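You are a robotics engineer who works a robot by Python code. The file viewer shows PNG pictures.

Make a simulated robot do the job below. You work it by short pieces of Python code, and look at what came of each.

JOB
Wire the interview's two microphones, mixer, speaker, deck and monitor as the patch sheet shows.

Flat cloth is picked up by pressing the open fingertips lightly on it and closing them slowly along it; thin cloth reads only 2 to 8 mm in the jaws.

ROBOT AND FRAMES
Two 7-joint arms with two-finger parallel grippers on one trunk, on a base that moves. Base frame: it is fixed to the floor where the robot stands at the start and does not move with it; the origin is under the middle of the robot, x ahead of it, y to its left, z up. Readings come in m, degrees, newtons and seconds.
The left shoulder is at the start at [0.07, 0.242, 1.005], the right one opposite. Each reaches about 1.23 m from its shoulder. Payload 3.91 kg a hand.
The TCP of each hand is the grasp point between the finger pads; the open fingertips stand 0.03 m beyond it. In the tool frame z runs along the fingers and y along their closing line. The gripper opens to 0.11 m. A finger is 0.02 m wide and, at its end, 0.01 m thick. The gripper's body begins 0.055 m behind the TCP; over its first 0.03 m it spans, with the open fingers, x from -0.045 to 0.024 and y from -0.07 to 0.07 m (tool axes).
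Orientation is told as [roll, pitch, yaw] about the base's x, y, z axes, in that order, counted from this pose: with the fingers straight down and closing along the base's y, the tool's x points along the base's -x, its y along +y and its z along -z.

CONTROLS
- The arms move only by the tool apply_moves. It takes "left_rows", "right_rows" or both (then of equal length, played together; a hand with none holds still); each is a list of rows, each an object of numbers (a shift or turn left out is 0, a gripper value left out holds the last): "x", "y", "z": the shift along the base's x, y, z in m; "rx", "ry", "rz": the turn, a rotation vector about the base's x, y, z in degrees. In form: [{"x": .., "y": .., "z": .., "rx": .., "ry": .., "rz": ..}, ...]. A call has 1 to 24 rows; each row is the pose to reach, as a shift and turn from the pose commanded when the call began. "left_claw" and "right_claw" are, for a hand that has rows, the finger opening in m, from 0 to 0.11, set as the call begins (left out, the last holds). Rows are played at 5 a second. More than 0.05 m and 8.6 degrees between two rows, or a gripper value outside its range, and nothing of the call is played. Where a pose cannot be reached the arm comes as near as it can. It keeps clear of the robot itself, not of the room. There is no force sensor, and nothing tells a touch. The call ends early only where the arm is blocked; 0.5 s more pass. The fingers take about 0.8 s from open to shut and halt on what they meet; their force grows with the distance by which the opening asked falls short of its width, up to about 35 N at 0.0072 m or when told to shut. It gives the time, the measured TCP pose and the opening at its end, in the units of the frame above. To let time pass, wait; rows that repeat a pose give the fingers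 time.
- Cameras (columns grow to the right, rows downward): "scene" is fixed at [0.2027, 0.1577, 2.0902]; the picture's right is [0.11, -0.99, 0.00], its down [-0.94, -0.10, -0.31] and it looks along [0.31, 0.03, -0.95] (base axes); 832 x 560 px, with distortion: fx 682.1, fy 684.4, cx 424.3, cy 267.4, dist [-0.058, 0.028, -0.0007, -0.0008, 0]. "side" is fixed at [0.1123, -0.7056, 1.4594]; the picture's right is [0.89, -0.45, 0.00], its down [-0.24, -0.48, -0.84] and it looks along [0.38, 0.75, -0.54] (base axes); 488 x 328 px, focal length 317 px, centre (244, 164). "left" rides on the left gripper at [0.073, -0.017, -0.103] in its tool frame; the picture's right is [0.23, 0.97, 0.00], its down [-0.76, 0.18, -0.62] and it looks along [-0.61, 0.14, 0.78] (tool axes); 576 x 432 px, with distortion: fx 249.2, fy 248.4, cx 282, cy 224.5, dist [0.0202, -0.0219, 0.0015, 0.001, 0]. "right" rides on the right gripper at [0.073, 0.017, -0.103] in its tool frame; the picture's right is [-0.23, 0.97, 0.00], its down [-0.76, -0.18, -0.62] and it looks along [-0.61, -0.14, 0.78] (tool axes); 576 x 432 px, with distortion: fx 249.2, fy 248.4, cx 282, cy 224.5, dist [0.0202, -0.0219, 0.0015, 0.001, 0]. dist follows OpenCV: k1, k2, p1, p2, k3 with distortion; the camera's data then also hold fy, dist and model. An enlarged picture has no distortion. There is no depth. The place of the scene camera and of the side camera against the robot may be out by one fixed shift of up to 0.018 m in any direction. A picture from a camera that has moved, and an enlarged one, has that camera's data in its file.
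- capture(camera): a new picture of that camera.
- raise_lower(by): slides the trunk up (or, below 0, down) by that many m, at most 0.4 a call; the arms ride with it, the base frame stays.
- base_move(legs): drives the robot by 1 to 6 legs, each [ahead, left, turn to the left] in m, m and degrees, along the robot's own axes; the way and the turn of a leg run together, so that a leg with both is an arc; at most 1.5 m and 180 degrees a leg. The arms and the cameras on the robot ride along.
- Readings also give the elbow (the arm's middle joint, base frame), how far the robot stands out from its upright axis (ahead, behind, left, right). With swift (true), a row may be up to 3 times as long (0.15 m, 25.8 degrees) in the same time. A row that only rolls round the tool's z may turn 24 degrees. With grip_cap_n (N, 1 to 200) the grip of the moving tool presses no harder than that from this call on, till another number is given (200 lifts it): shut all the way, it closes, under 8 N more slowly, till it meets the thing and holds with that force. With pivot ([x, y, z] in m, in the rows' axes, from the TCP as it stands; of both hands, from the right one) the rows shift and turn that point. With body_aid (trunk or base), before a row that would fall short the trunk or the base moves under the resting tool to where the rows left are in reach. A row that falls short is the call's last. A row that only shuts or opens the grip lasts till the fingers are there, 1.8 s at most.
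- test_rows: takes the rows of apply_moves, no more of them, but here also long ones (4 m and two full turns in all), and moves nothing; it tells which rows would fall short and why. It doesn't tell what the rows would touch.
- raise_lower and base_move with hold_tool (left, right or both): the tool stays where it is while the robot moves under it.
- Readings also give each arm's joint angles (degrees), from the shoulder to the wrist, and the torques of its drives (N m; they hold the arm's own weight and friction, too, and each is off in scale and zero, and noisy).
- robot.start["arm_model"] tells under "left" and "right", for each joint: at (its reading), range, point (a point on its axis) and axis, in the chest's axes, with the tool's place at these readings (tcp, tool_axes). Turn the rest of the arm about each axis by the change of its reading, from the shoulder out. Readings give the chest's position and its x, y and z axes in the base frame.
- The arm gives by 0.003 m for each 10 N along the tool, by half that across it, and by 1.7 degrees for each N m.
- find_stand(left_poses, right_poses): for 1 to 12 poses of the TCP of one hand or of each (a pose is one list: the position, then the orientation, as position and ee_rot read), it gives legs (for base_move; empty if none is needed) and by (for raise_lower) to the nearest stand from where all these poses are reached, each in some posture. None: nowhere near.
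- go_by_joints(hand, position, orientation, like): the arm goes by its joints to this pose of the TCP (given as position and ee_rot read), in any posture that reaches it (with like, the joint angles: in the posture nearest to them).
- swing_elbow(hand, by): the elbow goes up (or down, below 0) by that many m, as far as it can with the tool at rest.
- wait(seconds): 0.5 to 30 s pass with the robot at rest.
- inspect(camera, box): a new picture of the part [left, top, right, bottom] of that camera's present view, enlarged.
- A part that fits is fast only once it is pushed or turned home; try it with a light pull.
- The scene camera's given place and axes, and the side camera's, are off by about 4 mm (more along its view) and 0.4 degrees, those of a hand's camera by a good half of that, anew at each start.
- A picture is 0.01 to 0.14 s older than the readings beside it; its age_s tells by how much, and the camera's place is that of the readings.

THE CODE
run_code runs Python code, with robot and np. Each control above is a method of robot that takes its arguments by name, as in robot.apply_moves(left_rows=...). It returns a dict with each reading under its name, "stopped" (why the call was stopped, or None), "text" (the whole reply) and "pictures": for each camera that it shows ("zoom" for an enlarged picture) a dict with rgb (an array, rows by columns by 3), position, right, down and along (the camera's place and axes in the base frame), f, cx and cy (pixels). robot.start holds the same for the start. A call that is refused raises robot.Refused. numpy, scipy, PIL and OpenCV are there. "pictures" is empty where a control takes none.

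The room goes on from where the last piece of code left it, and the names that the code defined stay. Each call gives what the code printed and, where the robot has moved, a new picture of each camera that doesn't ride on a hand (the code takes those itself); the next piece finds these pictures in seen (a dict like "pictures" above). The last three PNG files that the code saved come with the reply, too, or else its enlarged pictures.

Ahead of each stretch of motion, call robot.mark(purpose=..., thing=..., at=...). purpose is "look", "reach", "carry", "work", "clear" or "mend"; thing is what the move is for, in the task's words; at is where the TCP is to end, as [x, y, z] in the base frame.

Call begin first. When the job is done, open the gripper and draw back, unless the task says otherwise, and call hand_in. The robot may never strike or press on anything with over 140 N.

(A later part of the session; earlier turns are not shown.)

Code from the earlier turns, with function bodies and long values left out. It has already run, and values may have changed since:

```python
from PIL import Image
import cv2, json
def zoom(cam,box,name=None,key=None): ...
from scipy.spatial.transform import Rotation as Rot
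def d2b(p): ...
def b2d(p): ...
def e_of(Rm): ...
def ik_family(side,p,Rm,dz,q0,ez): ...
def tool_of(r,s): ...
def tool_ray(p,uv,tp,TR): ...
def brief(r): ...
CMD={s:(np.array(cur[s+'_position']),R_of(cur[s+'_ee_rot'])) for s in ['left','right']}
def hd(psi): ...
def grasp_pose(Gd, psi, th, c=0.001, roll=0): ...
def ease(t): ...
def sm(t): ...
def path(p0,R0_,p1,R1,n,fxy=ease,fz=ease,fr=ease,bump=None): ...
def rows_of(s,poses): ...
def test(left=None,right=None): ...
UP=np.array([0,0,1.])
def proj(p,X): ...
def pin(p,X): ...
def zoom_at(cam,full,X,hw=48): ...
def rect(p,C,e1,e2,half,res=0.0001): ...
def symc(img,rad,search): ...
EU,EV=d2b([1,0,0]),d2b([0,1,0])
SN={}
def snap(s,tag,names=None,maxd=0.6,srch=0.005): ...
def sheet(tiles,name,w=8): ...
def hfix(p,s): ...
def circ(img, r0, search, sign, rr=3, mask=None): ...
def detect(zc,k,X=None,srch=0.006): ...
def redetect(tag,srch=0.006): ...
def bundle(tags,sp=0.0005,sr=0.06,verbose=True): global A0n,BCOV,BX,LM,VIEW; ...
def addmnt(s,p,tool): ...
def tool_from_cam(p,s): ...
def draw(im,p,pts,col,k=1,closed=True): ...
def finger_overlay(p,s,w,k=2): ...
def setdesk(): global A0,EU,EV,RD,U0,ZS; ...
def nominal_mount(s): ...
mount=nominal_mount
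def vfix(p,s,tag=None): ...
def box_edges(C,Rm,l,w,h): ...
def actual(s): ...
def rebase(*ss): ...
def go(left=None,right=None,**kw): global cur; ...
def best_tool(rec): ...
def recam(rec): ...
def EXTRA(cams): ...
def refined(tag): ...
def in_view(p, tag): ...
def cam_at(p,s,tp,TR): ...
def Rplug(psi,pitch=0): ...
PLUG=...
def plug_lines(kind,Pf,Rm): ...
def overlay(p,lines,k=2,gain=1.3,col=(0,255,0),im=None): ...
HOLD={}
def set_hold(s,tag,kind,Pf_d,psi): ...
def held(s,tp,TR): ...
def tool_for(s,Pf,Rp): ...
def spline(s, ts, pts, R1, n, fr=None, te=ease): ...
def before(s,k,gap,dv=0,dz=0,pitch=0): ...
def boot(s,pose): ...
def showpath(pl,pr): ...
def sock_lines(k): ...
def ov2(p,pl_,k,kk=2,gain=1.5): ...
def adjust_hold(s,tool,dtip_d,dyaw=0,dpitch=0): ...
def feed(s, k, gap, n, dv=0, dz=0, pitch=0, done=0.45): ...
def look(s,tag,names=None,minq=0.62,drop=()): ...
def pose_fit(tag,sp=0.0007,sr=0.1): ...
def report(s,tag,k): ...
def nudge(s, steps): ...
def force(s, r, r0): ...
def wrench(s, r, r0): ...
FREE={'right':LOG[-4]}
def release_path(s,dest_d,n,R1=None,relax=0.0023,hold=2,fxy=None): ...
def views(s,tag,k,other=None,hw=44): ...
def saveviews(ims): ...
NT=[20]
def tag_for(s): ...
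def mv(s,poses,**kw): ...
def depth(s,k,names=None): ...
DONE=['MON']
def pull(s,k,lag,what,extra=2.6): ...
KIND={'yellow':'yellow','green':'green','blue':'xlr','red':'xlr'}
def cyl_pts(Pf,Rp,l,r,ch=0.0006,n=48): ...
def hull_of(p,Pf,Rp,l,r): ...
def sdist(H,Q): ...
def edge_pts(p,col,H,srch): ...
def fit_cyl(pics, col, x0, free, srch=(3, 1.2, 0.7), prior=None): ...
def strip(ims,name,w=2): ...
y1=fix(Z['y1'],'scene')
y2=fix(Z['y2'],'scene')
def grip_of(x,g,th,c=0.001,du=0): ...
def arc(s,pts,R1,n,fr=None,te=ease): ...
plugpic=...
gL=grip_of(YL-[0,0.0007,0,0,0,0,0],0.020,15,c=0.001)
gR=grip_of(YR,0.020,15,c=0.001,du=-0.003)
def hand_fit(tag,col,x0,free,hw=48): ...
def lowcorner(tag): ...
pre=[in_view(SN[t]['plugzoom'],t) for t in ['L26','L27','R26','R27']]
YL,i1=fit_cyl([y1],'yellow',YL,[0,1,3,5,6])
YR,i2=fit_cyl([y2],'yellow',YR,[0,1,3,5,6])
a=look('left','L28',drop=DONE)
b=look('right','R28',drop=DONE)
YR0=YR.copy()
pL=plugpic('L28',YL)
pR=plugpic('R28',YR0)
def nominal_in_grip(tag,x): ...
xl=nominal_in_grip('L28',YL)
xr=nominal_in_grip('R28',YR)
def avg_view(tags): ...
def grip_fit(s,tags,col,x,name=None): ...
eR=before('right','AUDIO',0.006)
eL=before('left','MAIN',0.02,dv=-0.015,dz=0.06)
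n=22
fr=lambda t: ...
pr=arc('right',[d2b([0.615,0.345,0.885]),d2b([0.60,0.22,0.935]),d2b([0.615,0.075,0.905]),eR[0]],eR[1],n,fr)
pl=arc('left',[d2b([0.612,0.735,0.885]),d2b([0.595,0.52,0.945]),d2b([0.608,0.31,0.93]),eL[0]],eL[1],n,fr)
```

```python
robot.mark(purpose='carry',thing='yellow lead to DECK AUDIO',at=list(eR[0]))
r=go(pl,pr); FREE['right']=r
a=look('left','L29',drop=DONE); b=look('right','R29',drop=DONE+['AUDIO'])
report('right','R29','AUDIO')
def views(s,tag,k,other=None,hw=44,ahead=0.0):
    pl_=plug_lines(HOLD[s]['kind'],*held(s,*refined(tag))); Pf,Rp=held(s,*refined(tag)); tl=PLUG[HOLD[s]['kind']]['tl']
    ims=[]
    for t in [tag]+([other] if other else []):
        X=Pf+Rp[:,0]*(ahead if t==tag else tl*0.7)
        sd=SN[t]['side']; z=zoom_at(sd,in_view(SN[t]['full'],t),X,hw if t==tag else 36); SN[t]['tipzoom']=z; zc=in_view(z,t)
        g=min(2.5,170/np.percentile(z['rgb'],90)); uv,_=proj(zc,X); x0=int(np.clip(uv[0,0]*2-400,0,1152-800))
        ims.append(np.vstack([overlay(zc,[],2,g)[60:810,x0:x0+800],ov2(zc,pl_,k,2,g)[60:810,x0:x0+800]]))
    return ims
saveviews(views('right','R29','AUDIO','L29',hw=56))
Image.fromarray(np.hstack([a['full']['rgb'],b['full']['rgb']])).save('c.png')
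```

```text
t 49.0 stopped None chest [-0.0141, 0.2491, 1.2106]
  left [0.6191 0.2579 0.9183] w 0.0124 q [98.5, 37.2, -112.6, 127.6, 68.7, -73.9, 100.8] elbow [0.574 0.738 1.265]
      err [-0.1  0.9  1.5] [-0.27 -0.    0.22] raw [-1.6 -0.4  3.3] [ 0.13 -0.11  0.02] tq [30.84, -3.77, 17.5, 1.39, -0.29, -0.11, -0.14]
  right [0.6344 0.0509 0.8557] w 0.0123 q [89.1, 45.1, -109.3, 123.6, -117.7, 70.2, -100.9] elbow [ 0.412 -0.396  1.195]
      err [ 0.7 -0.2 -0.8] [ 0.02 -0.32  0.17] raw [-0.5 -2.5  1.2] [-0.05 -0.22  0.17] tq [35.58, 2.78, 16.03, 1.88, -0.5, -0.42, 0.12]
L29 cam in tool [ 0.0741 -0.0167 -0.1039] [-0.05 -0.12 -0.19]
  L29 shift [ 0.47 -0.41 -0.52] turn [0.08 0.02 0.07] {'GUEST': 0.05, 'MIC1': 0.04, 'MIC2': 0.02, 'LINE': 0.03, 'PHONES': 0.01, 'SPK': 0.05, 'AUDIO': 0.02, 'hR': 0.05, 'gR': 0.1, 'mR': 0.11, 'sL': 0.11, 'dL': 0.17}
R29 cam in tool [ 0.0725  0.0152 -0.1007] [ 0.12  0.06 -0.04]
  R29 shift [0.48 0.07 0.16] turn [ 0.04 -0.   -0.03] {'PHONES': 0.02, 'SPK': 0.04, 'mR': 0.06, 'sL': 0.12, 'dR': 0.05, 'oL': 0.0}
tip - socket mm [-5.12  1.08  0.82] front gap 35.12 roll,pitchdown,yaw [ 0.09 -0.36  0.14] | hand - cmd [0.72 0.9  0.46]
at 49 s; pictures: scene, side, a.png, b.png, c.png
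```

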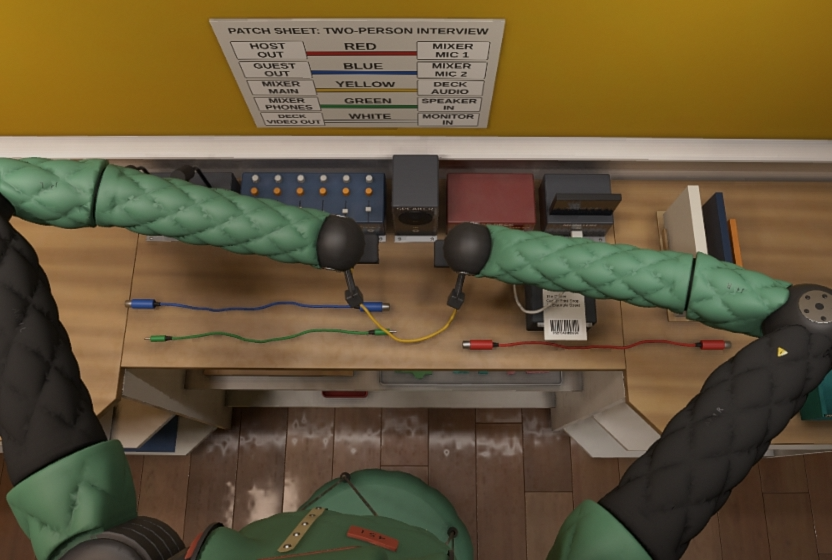

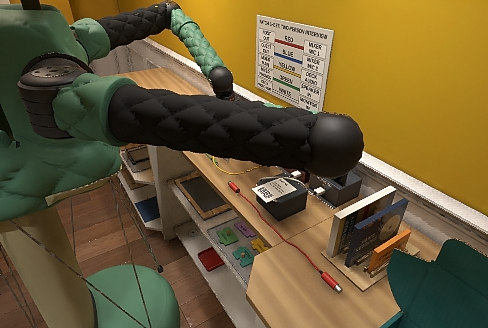

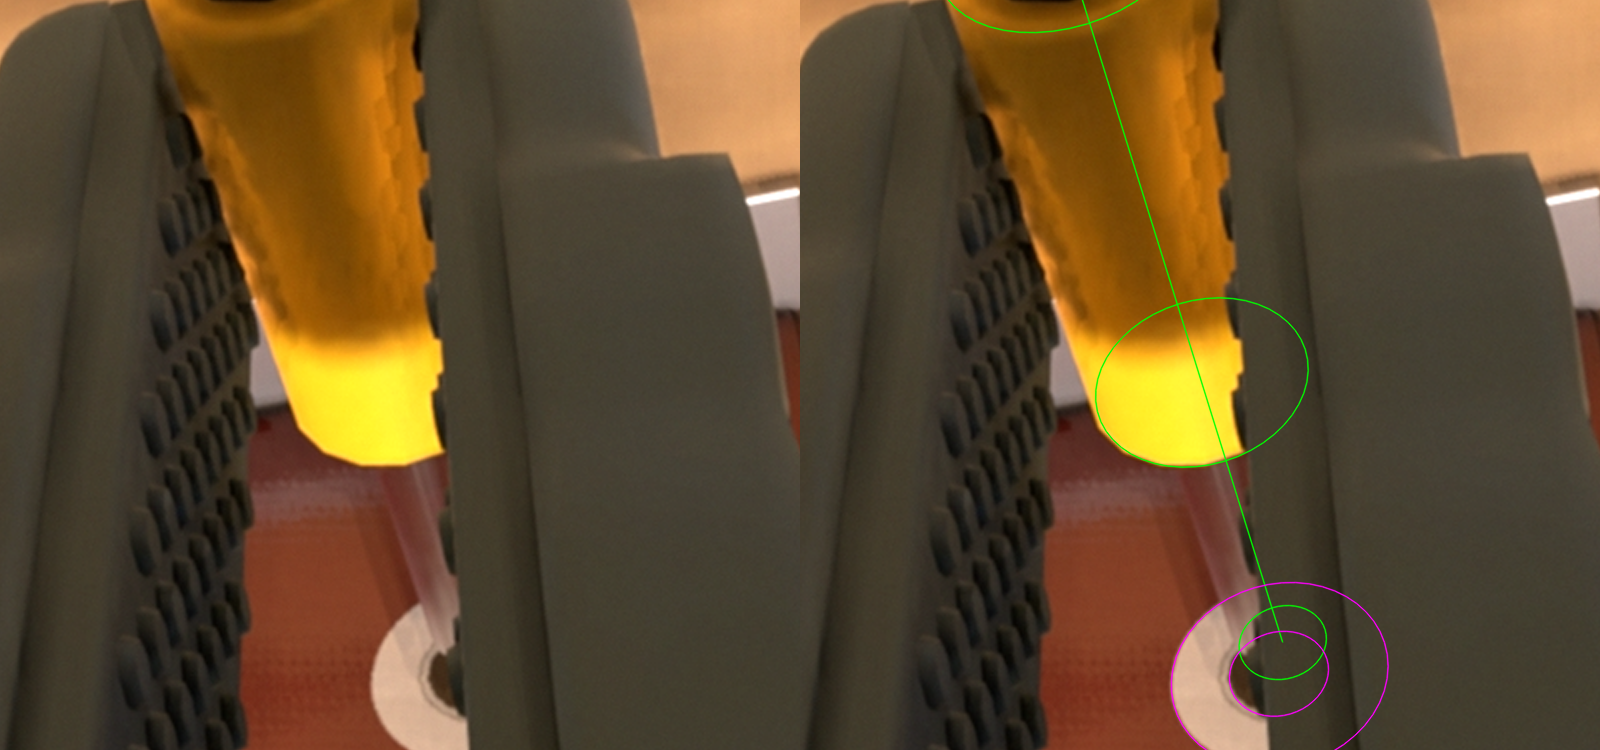

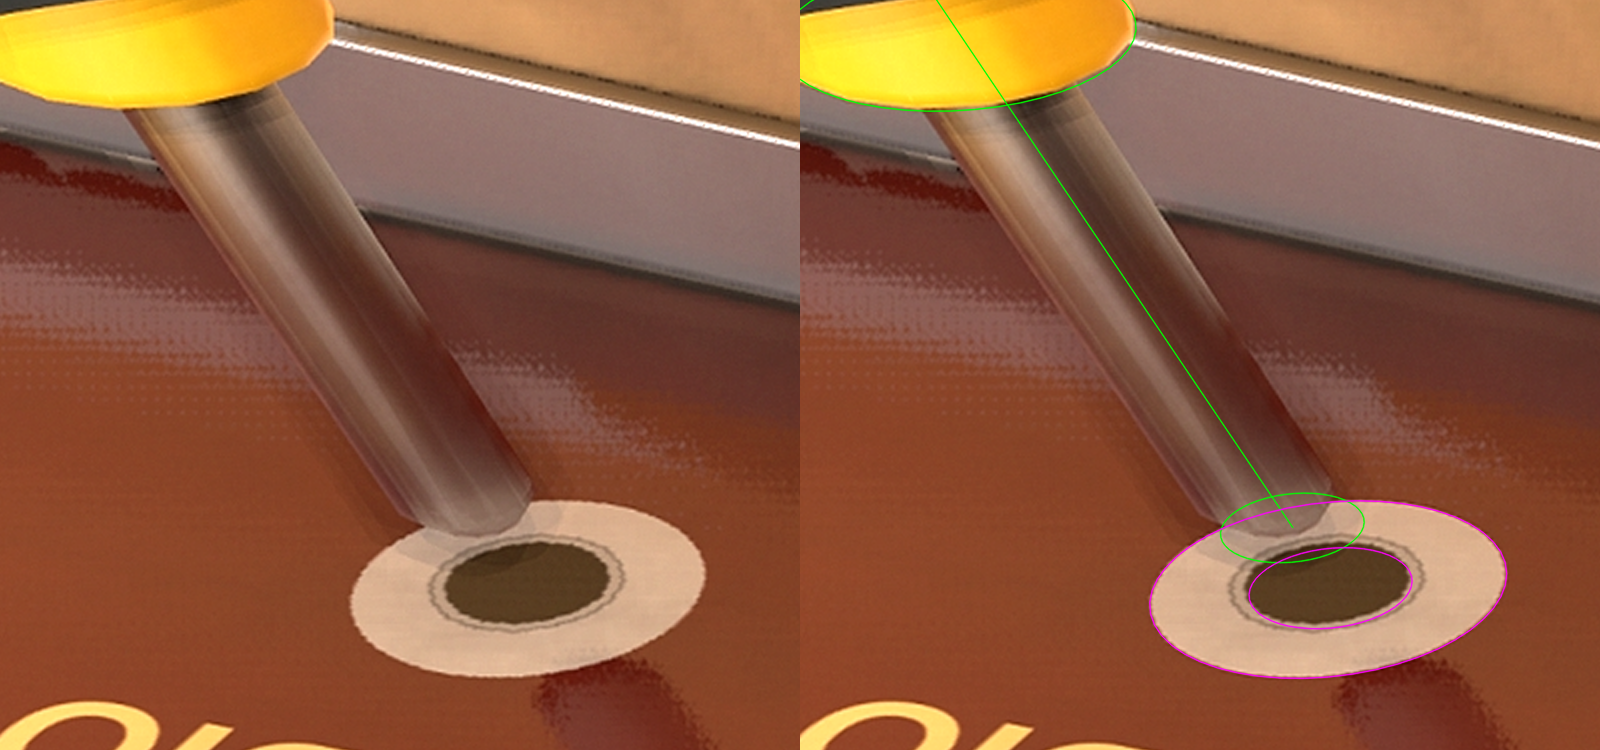

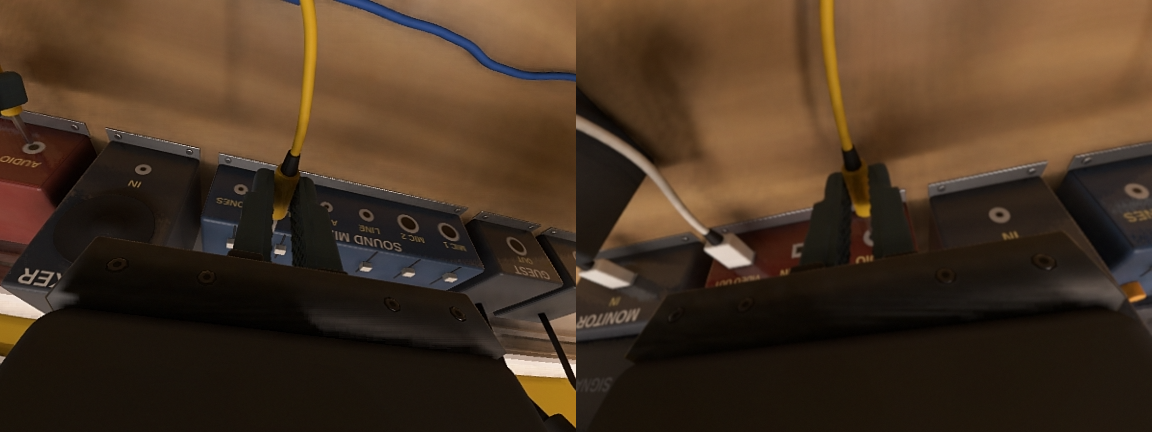

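```python
def insert(s,k,what,first=0.005,over=0.0075,fmax=13):
    tl=PLUG[HOLD[s]['kind']]['tl']
    ps=feed(s,k,-first,5); robot.mark(purpose='work',thing=what,at=list(ps[-1][0]))
    r=mv(s,ps); f=wrench(s,r,FREE[s]); t,d,lag=depth(s,k)
    if d>0.0018 and f[0]<fmax:
        tot=(tl-d+lag[0]+over)*1000; n=4 if tot<18 else 7
        ps=nudge(s,[(tot*ease(i/n),0,0) for i in range(1,n+1)]); robot.mark(purpose='work',thing=what,at=list(ps[-1][0]))
        r=mv(s,ps); f=wrench(s,r,FREE[s]); t,d,lag=depth(s,k)
    else: print('NOT SLIDING')
    return t,d,lag
CMD['right']=refined('R29')
t,d,lag=insert('right','AUDIO','yellow plug into DECK AUDIO')
look('left','L30',drop=DONE+['AUDIO'])
saveviews(views('right',t,'AUDIO','L30',hw=56))
```

```text
t 50.3 stopped None chest [-0.0142, 0.2494, 1.2106]
  left [0.6191 0.2581 0.9184] w 0.0124 q [98.5, 37.2, -112.6, 127.6, 68.6, -73.9, 100.8] elbow [0.574 0.738 1.265]
      err [-0.2  1.1  1.6] [-0.26 -0.02  0.24] raw [-1.6 -0.1  3.4] [ 0.13 -0.12  0.04] tq [30.71, -3.57, 17.47, 1.01, -0.3, -0.07, -0.19]
  right [0.645  0.0525 0.8568] w 0.0123 q [89.0, 44.7, -108.9, 122.2, -116.6, 70.0, -101.7] elbow [ 0.415 -0.397  1.191]
      err [0.4 1.4 0.2] [ 0.06  0.13 -0.17] raw [-0.1 -0.1  2.7] [ 0.08 -0.14 -0.03] tq [35.32, 2.45, 16.36, 1.05, -0.39, -0.35, 0.12]
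  force right [-0.4 -0.2 -0. ]
R25 cam in tool [ 0.0716  0.0187 -0.1027] [ 0.04  0.01 -0.18]
  R25 shift [ 0.3  -0.17 -0.18] turn [ 0.08  0.02 -0.03] {'SPK': 0.04, 'mR': 0.05, 'sL': 0.11, 'oL': 0.09}
tip - socket mm [ 4.84  0.18 -0.14] front gap 25.15 roll,pitchdown,yaw [ 0.16  0.13 -0.28] | hand - cmd [-0.1   0.39 -0.01]
t 52.0 stopped None chest [-0.0175, 0.2476, 1.2129]
  left [0.6197 0.2568 0.9176] w 0.0124 q [98.2, 37.1, -112.8, 127.3, 68.5, -73.7, 100.8] elbow [0.573 0.735 1.268]
      err [ 0.5 -0.2  0.8] [-0.2 -0.1  0.1] raw [-1.  -1.5  2.6] [ 0.19 -0.21 -0.1 ] tq [30.89, -3.84, 17.93, 1.09, -0.22, -0.03, -0.19]
  right [0.6717 0.0528 0.856 ] w 0.0123 q [89.2, 43.2, -108.8, 118.2, -114.2, 69.1, -104.6] elbow [ 0.424 -0.386  1.197]
      err [-5.5  1.7 -0.5] [ 0.08  0.86 -0.26] raw [-6.   0.2  2. ] [ 0.1   0.6  -0.12] tq [42.31, 3.52, 21.48, -9.45, -3.91, -1.4, 0.03]
  force right [18.5 -0.1 -1. ]
R26 cam in tool [ 0.0716  0.0181 -0.1015] [-0.06 -0.05 -0.09]
  R26 shift [-0.48 -0.76  0.56] turn [0.   0.03 0.04] {'SPK': 0.05, 'VIN': 0.04, 'mR': 0.11, 'sL': 0.12, 'dL': 0.05, 'oL': 0.08}
tip - socket mm [30.23  0.12 -0.34] front gap -0.24 roll,pitchdown,yaw [ 0.04  0.91 -0.27] | hand - cmd [-6.92  0.37  0.55]
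L30 cam in tool [ 0.072  -0.0178 -0.1018] [-0.08 -0.12 -0.05]
  L30 shift [-0.01 -0.04 -0.1 ] turn [0.05 0.02 0.13] {'GUEST': 0.04, 'MIC1': 0.02, 'MIC2': 0.03, 'LINE': 0.02, 'PHONES': 0.04, 'SPK': 0.09, 'gL': 0.06, 'gR': 0.11, 'mR': 0.12, 'sL': 0.12, 'dL': 0.19}
at 52 s; pictures: scene, side, a.png, b.png
```

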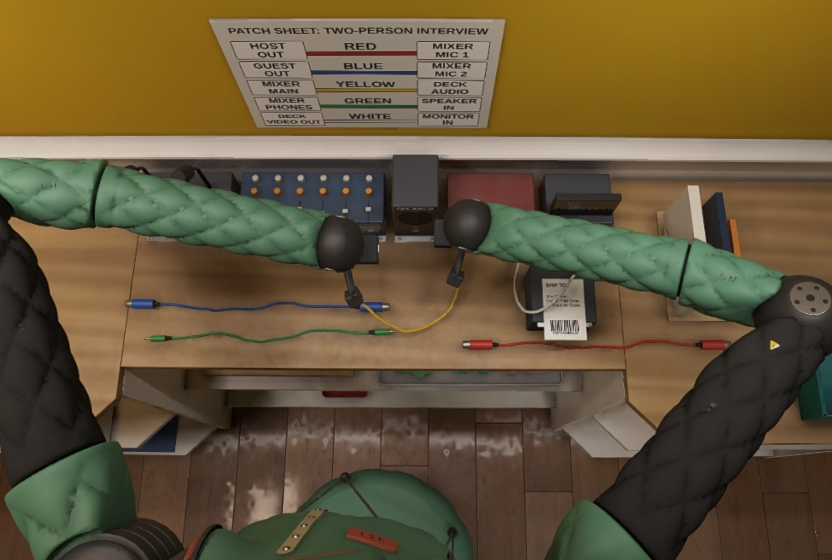

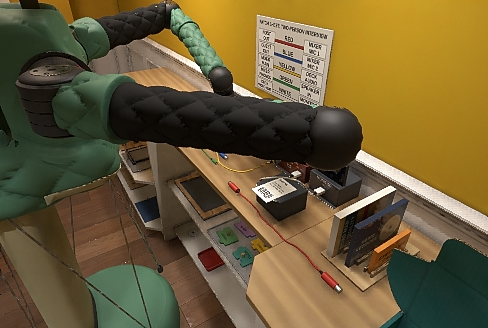

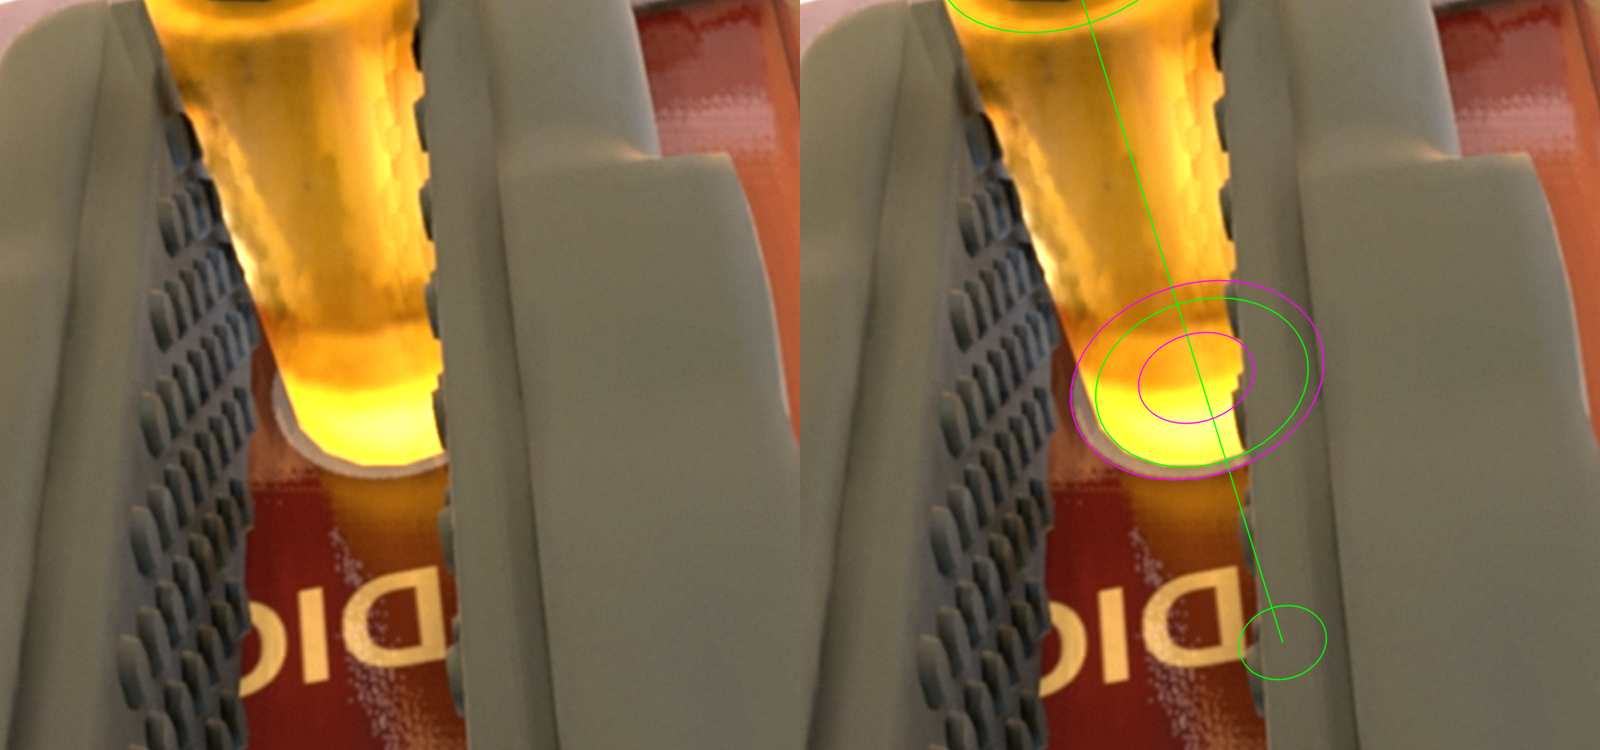

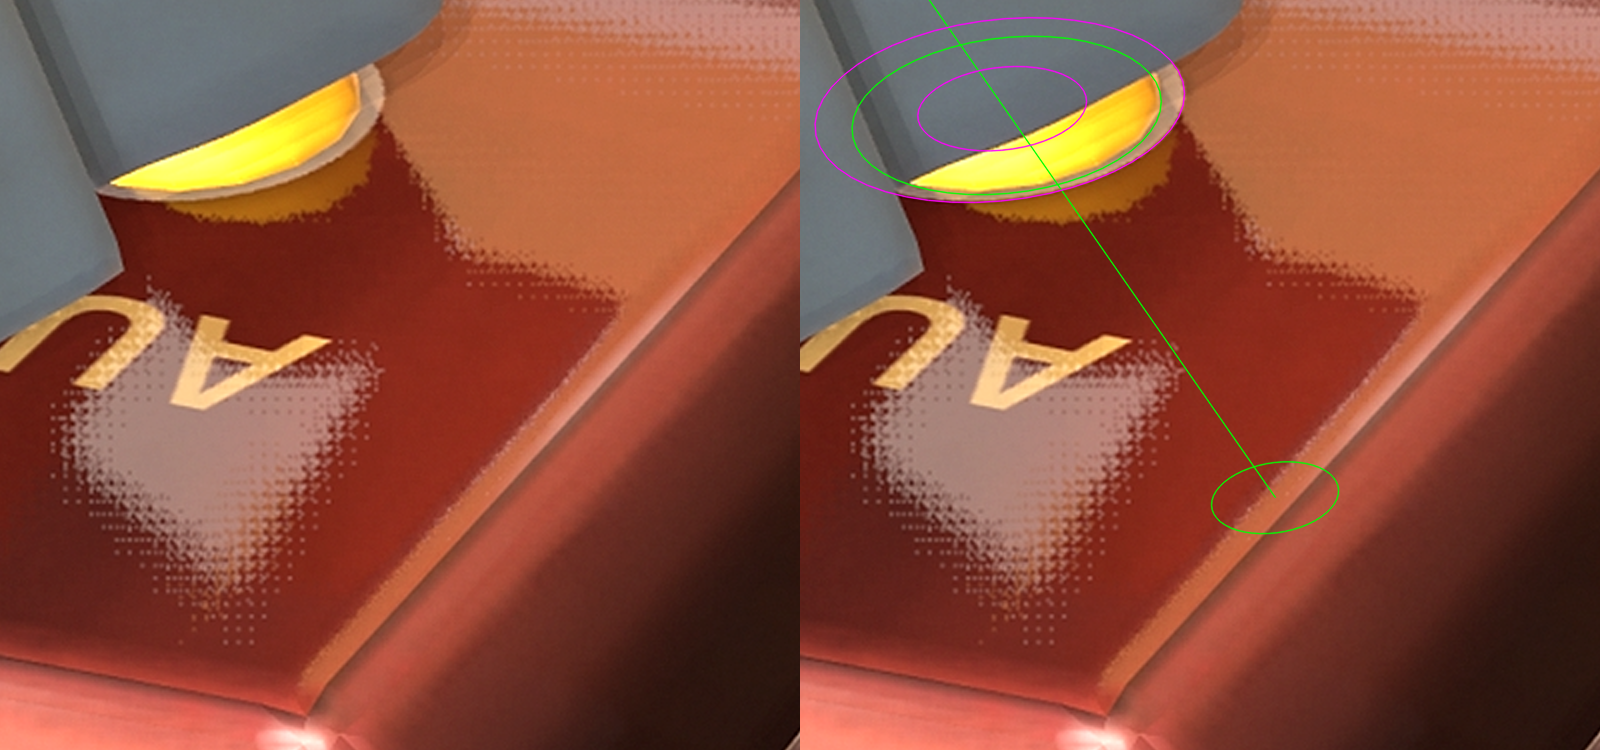

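```python
NT[0]=100
d0=d
t,d,lag=pull('right','AUDIO',lag,'yellow plug in DECK AUDIO',extra=3.3)
if d>d0-0.0005:
    DONE.append('AUDIO')
    CMD['left']=refined('L30'); n=8
    pr=release_path('right',[0.615,0.075,0.945],8,relax=lag[0])
    eL=before('left','MAIN',0.006)
    pl=[CMD['left']]*2+path(*CMD['left'],*eL,n-2,fxy=sm,fz=sm)
    robot.mark(purpose='carry',thing='yellow plug to MIXER MAIN',at=list(eL[0]))
    r=go(pl,pr,right_claw=0.034); FREE['left']=r
    a=look('left','L31',drop=DONE+['MAIN']); b=look('right','R31',drop=DONE)
    report('left','L31','MAIN'); saveviews(views('left','L31','MAIN','R31',hw=56))
    Image.fromarray(np.hstack([a['full']['rgb'],b['full']['rgb']])).save('c.png')
```

```text
t 52.7 stopped None chest [-0.0137, 0.2488, 1.2129]
  left [0.6206 0.2592 0.9183] w 0.0124 q [98.3, 37.2, -112.7, 127.5, 68.4, -73.8, 100.9] elbow [0.573 0.737 1.26 ]
      err [1.4 2.2 1.5] [-0.14  0.04  0.22] raw [-0.1  0.9  3.2] [ 0.25 -0.06  0.02] tq [31.56, -3.12, 17.8, 1.37, -0.31, -0.18, -0.12]
  right [0.6704 0.0506 0.8555] w 0.0123 q [89.1, 43.5, -108.8, 119.0, -115.5, 69.2, -103.6] elbow [ 0.422 -0.389  1.195]
      err [ 3.5 -0.5 -1. ] [ 0.09  0.05 -0.35] raw [ 2.9 -2.   1.4] [ 0.1  -0.22 -0.21] tq [34.56, 3.17, 15.46, 2.64, 0.4, -0.43, 0.03]
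  force right [-4.2  0.9  0.1]
R101 cam in tool [ 0.072   0.0162 -0.1015] [ 0.06 -0.16 -0.  ]
  R101 shift [0.27 0.31 0.52] turn [ 0.   -0.01  0.02] {'SPK': 0.04, 'VIN': 0.04, 'mR': 0.07, 'sL': 0.08, 'dL': 0.14, 'oL': 0.08}
tip - socket mm [30.22  0.01 -0.17] front gap -0.22 roll,pitchdown,yaw [ 0.09  0.12 -0.33] | hand - cmd [ 2.94  0.29 -0.05]
t 54.9 stopped None chest [-0.0143, 0.248, 1.2192]
  left [0.6329 0.2728 0.8567] w 0.0124 q [93.7, 37.6, -116.0, 124.3, 62.4, -70.3, 99.7] elbow [0.573 0.739 1.236]
      err [-0.3  0.8 -0. ] [-0.18  0.11 -0.23] raw [-2.1 -0.1  2.8] [-0.02 -0.05 -0.2 ] tq [31.63, -2.29, 17.55, 2.78, -0.29, -0.09, -0.09]
  right [0.616  0.0754 0.9458] w 0.0342 q [94.7, 44.4, -106.1, 127.9, -110.5, 75.0, -98.4] elbow [ 0.416 -0.392  1.243]
      err [1.  0.4 0.8] [ 0.14  0.03 -0.33] raw [ 0.5 -1.1  3.3] [ 0.16 -0.24 -0.19] tq [34.69, 1.46, 16.25, -0.35, -0.42, -0.44, 0.01]
L31 cam in tool [ 0.0725 -0.0167 -0.1057] [ 0.08 -0.11 -0.12]
  L31 shift [ 0.62 -0.41  0.35] turn [ 0.01 -0.02  0.06] {'GUEST': 0.02, 'MIC1': 0.03, 'MIC2': 0.01, 'LINE': 0.02, 'PHONES': 0.03, 'SPK': 0.06, 'gR': 0.09, 'mL': 0.14, 'mR': 0.08, 'sL': 0.14}
R31 cam in tool [ 0.0734  0.0173 -0.1034] [ 0.   -0.09 -0.01]
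  R31 shift [-0.53  0.09 -0.24] turn [-0.02  0.05 -0.02] {'MAIN': 0.02, 'PHONES': 0.05, 'SPK': 0.04, 'mR': 0.03, 'sL': 0.05, 'dL': 0.07, 'oL': 0.1}
tip - socket mm [-5.75  0.07 -1.19] front gap 35.75 roll,pitchdown,yaw [-0.17  0.13 -0.18] | hand - cmd [ 0.31  0.32 -1.07]
at 55 s; pictures: scene, side, a.png, b.png, c.png
```

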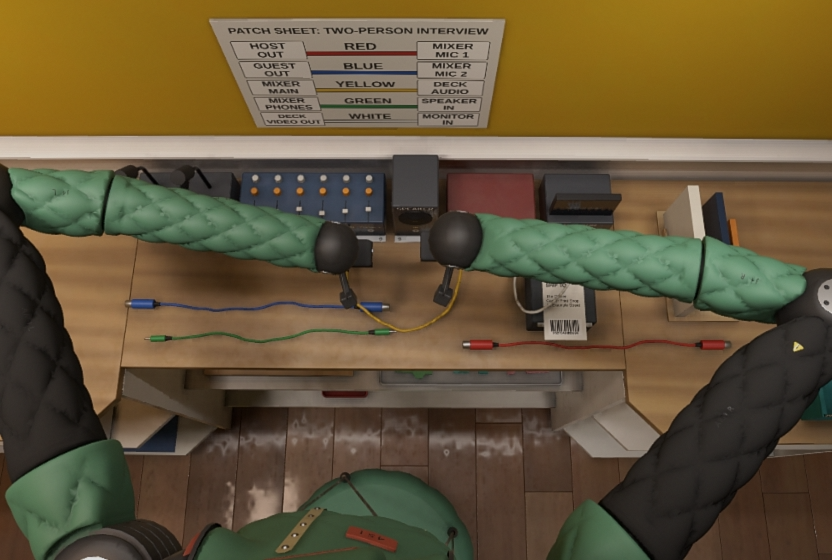

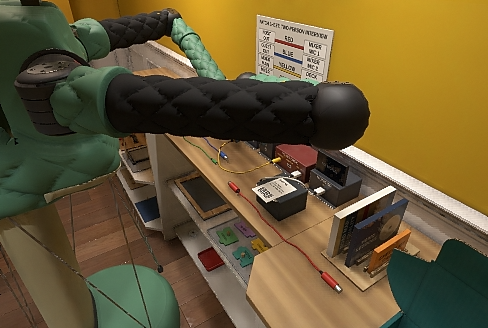

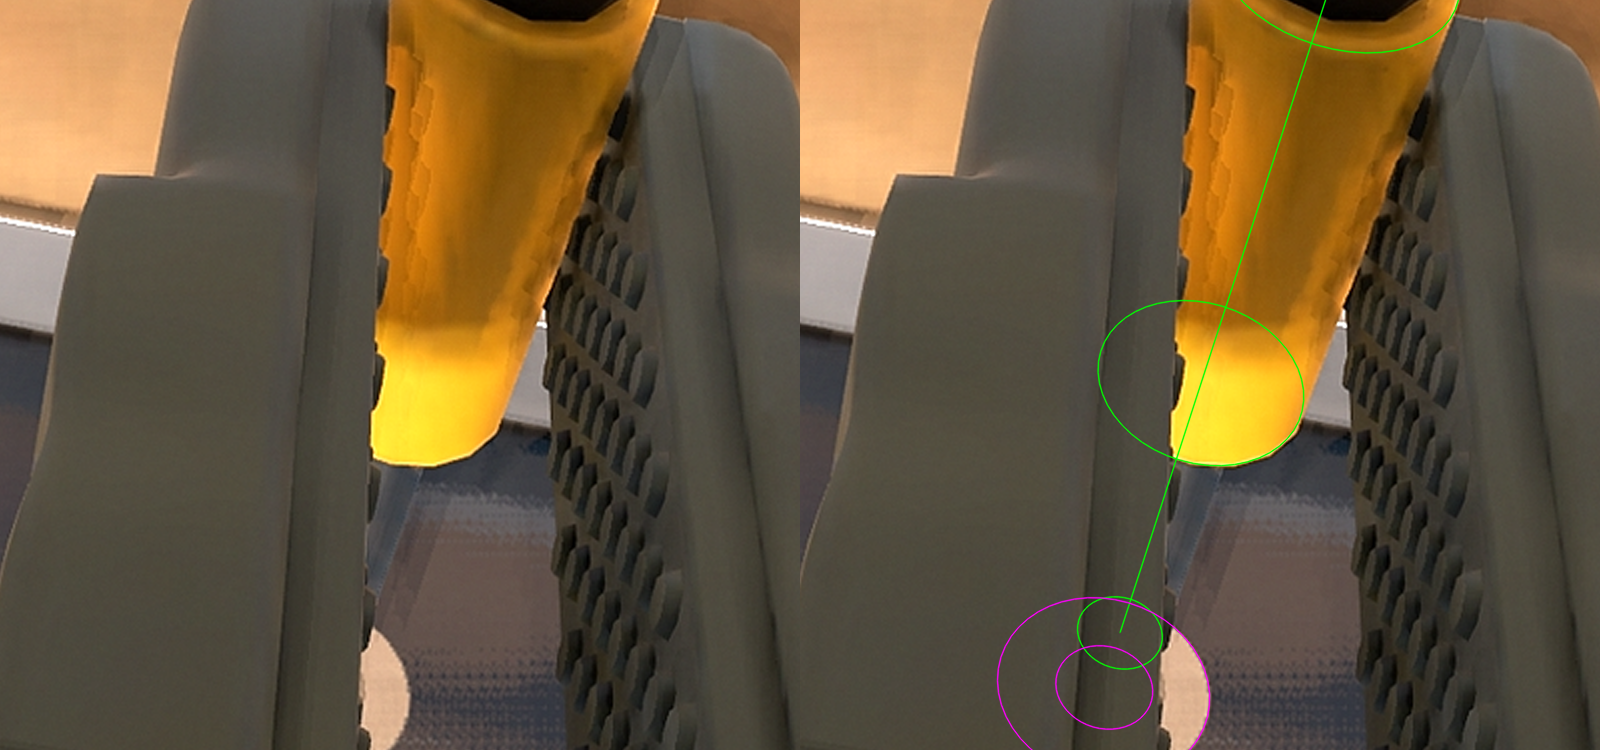

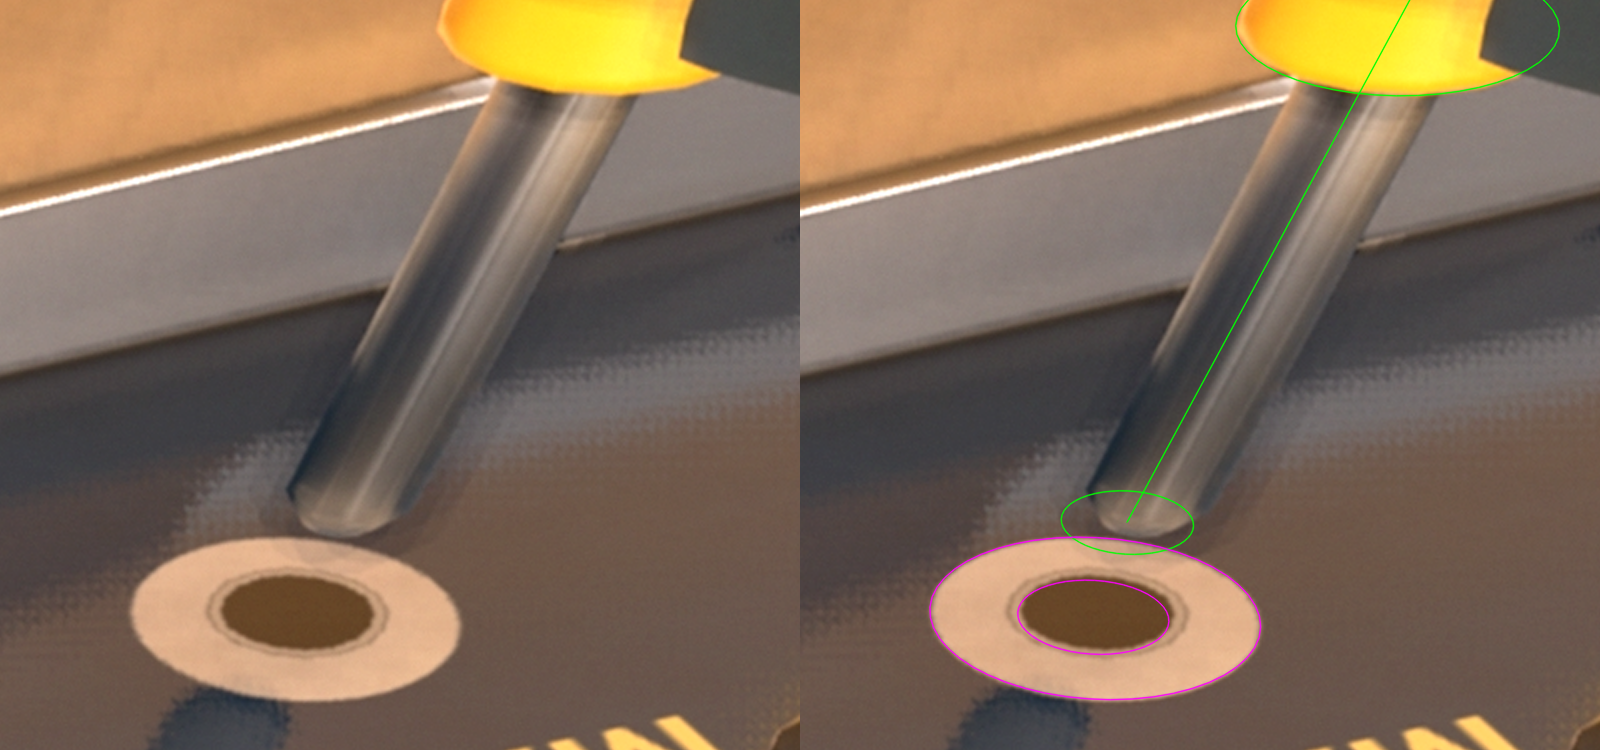

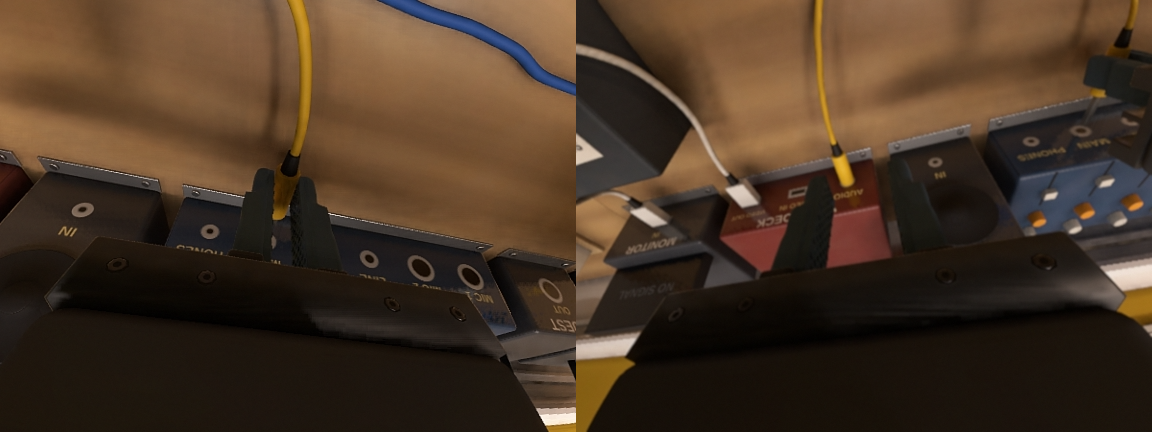

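```python
def pin_sil(p,Pf,Rp,kind):
    m=PLUG[kind]; ex=Rp[:,0]; n=np.cross(ex,Pf-p['position']); n/=np.linalg.norm(n)
    return [[Pf+sg*n*m['tr'],Pf+sg*n*m['tr']+ex*(m['tl']-0.0015)] for sg in(-1,1)]
def pin_offsets(s,tag,vtag,name=None,hw=30):
    # unrolled strip along the pin: columns are sideways offset (mm) as seen by that camera
    Pf,Rp=held(s,*refined(tag)); m=PLUG[HOLD[s]['kind']]; ex=Rp[:,0]; sd=SN[vtag]['side']
    z=in_view(zoom_at(sd,in_view(SN[vtag]['full'],vtag),Pf+ex*m['tl']/2,hw),vtag)
    n=np.cross(ex,Pf-z['position']); n/=np.linalg.norm(n); 
    if n@EV<0: n=-n
    half=max(m['tl']/2+0.004,m['tr']+0.003); res=half/350
    im=rect(z,Pf+ex*m['tl']/2,n,ex,half,res); im=cv2.convertScaleAbs(im,alpha=min(3,190/np.percentile(im[:,250:450],92)))
    c=im.shape[0]//2
    for sg in(-1,1):
        x=int(round(c+sg*m['tr']/res))
        for y in range(0,im.shape[0],30): cv2.line(im,(x,y),(x,y+8),(0,255,0),1)
    for a in(-1,1): y=int(round(c+a*m['tl']/2/res)); cv2.line(im,(c-20,y),(c+20,y),(0,255,0),1)
    print(vtag,'px/mm',round(0.001/res,1),'n (desk)',np.round(b2d(n),2)); return im
Image.fromarray(np.hstack([pin_offsets('left','L31','L31'),pin_offsets('left','L31','R31',hw=36)])).save('a.png')
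```

```text
L31 px/mm 18.4 n (desk) [0.   0.99 0.16]
R31 px/mm 18.4 n (desk) [0.   0.73 0.68]
at 55 s; pictures: a.png
```

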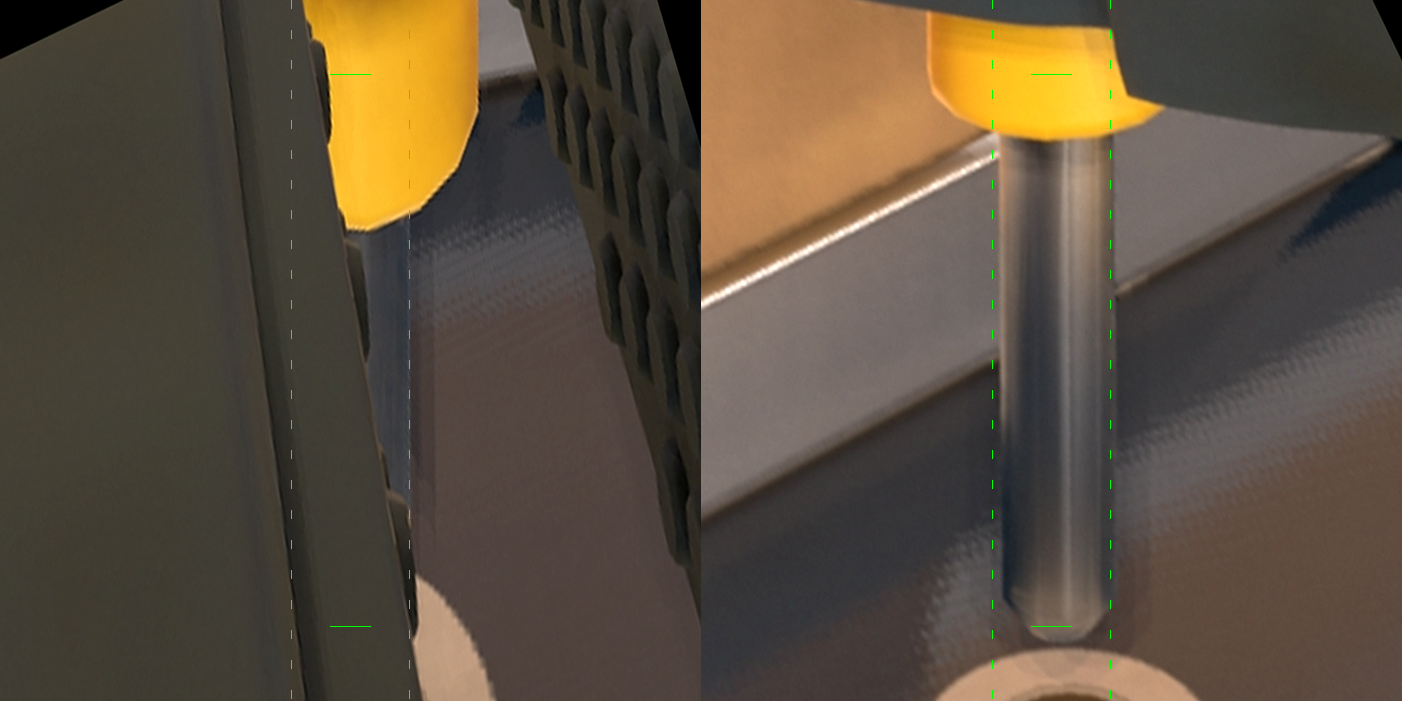

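```python
adjust_hold('left',refined('L31'),[0,0.00005,0.0006],dpitch=0.35)
CMD['left']=refined('L31')
t,d,lag=insert('left','MAIN','yellow plug into MIXER MAIN')
look('right','R32',drop=DONE+['MAIN'])
saveviews(views('left',t,'MAIN','R32',hw=56))
d0=d
if d>0.0293:
    t,d,lag=pull('left','MAIN',lag,'yellow plug in MIXER MAIN',extra=3.7)
p=zoom('scene',[320,250,480,358],'c.png','b0')
```

```text
t 56.1 stopped None chest [-0.0141, 0.2479, 1.2192]
  left [0.645  0.2718 0.8579] w 0.0124 q [93.8, 37.3, -115.6, 122.9, 63.6, -70.6, 98.7] elbow [0.576 0.737 1.234]
      err [ 0.6 -0.1  1.4] [0.35 0.05 0.21] raw [-0.9 -0.7  3.1] [0.35 0.02 0.05] tq [33.5, -2.96, 18.32, 2.28, -0.68, -0.2, -0.12]
  right [0.6163 0.0752 0.9458] w 0.0342 q [94.7, 44.4, -106.1, 127.9, -110.5, 75.1, -98.4] elbow [ 0.416 -0.39   1.241]
      err [1.3 0.2 0.8] [ 0.14  0.05 -0.32] raw [ 0.8 -1.3  3.2] [ 0.16 -0.21 -0.18] tq [35.16, 1.41, 16.04, 0.01, -0.51, -0.52, 0.08]
  force left [1.4 0.2 1.9]
L102 cam in tool [ 0.0725 -0.0167 -0.1041] [ 0.15 -0.02 -0.02]
  L102 shift [-0.28 -0.35 -0.34] turn [-0.02  0.03  0.08] {'GUEST': 0.02, 'MIC1': 0.01, 'MIC2': 0.04, 'LINE': 0.01, 'PHONES': 0.05, 'SPK': 0.05, 'gR': 0.09, 'mR': 0.1, 'sL': 0.14}
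tip - socket mm [5.07 0.09 0.36] front gap 24.93 roll,pitchdown,yaw [0.37 0.08 0.33] | hand - cmd [ 0.1  -0.4   0.43]
t 57.9 stopped None chest [-0.0168, 0.2486, 1.223]
  left [0.671  0.2721 0.8574] w 0.0124 q [93.6, 36.9, -115.4, 119.2, 65.8, -69.2, 95.0] elbow [0.576 0.732 1.237]
      err [-6.   0.2  0.8] [0.49 0.82 0.14] raw [-7.4 -0.4  2.6] [ 0.49  0.79 -0.02] tq [37.49, 0.37, 22.53, -11.11, -3.81, 0.11, -0.19]
  right [0.6146 0.0755 0.9452] w 0.0342 q [94.4, 44.3, -106.2, 127.7, -110.8, 74.8, -98.5] elbow [ 0.418 -0.39   1.246]
      err [-0.4  0.5  0.2] [ 0.   -0.05 -0.21] raw [-0.9 -1.   2.7] [ 0.02 -0.31 -0.07] tq [34.64, 0.85, 16.29, 0.07, -0.43, -0.6, -0.02]
  force left [18.8 -2.4 -2.2]
L103 cam in tool [ 0.0726 -0.0172 -0.1026] [-0.01 -0.15 -0.11]
  L103 shift [-0.4  -0.42 -0.11] turn [-0.04  0.02  0.07] {'MIC1': 0.02, 'MIC2': 0.04, 'LINE': 0.03, 'PHONES': 0.05, 'SPK': 0.04, 'gR': 0.13, 'mR': 0.11, 'sL': 0.17}
tip - socket mm [30.38  0.14 -0.2 ] front gap -0.38 roll,pitchdown,yaw [0.42 0.9  0.18] | hand - cmd [-6.76 -0.23  0.69]
R32 cam in tool [ 0.073   0.0166 -0.1015] [ 0.11 -0.16 -0.15]
  R32 shift [ 0.41 -0.17  0.03] turn [ 0.02 -0.02 -0.08] {'PHONES': 0.04, 'SPK': 0.06, 'mR': 0.05, 'sL': 0.06, 'dL': 0.05, 'oL': 0.1}
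t 58.9 stopped None chest [-0.0127, 0.2483, 1.2218]
  left [0.6703 0.2734 0.8556] w 0.0124 q [93.5, 37.1, -115.3, 120.1, 64.3, -69.5, 96.1] elbow [0.576 0.735 1.236]
      err [ 3.8  1.4 -1. ] [0.26 0.   0.13] raw [2.4 0.8 0.8] [ 0.27 -0.03 -0.03] tq [31.82, -2.98, 17.85, 5.87, 0.77, -0.23, -0.01]
  right [0.6171 0.0744 0.944 ] w 0.0342 q [94.5, 44.4, -106.2, 127.9, -110.9, 74.9, -98.3] elbow [ 0.416 -0.393  1.244]
      err [ 2.1 -0.6 -1. ] [ 0.07  0.07 -0.32] raw [ 1.6 -2.1  1.5] [ 0.09 -0.2  -0.18] tq [35.01, 1.9, 16.34, 0.18, -0.55, -0.42, 0.06]
  force left [-6.3  1.2  4. ]
L104 cam in tool [ 0.0728 -0.0153 -0.1006] [ 0.13 -0.07 -0.06]
  L104 shift [-0.11 -0.99 -0.09] turn [-0.01  0.01  0.11] {'MIC1': 0.02, 'MIC2': 0.02, 'LINE': 0.04, 'PHONES': 0.06, 'SPK': 0.03, 'mR': 0.07, 'sL': 0.16}
tip - socket mm [30.31  0.18  0.02] front gap -0.31 roll,pitchdown,yaw [0.28 0.03 0.26] | hand - cmd [ 3.24 -0.2   0.05]
at 59 s; pictures: scene, side, a.png, b.png, c.png
```

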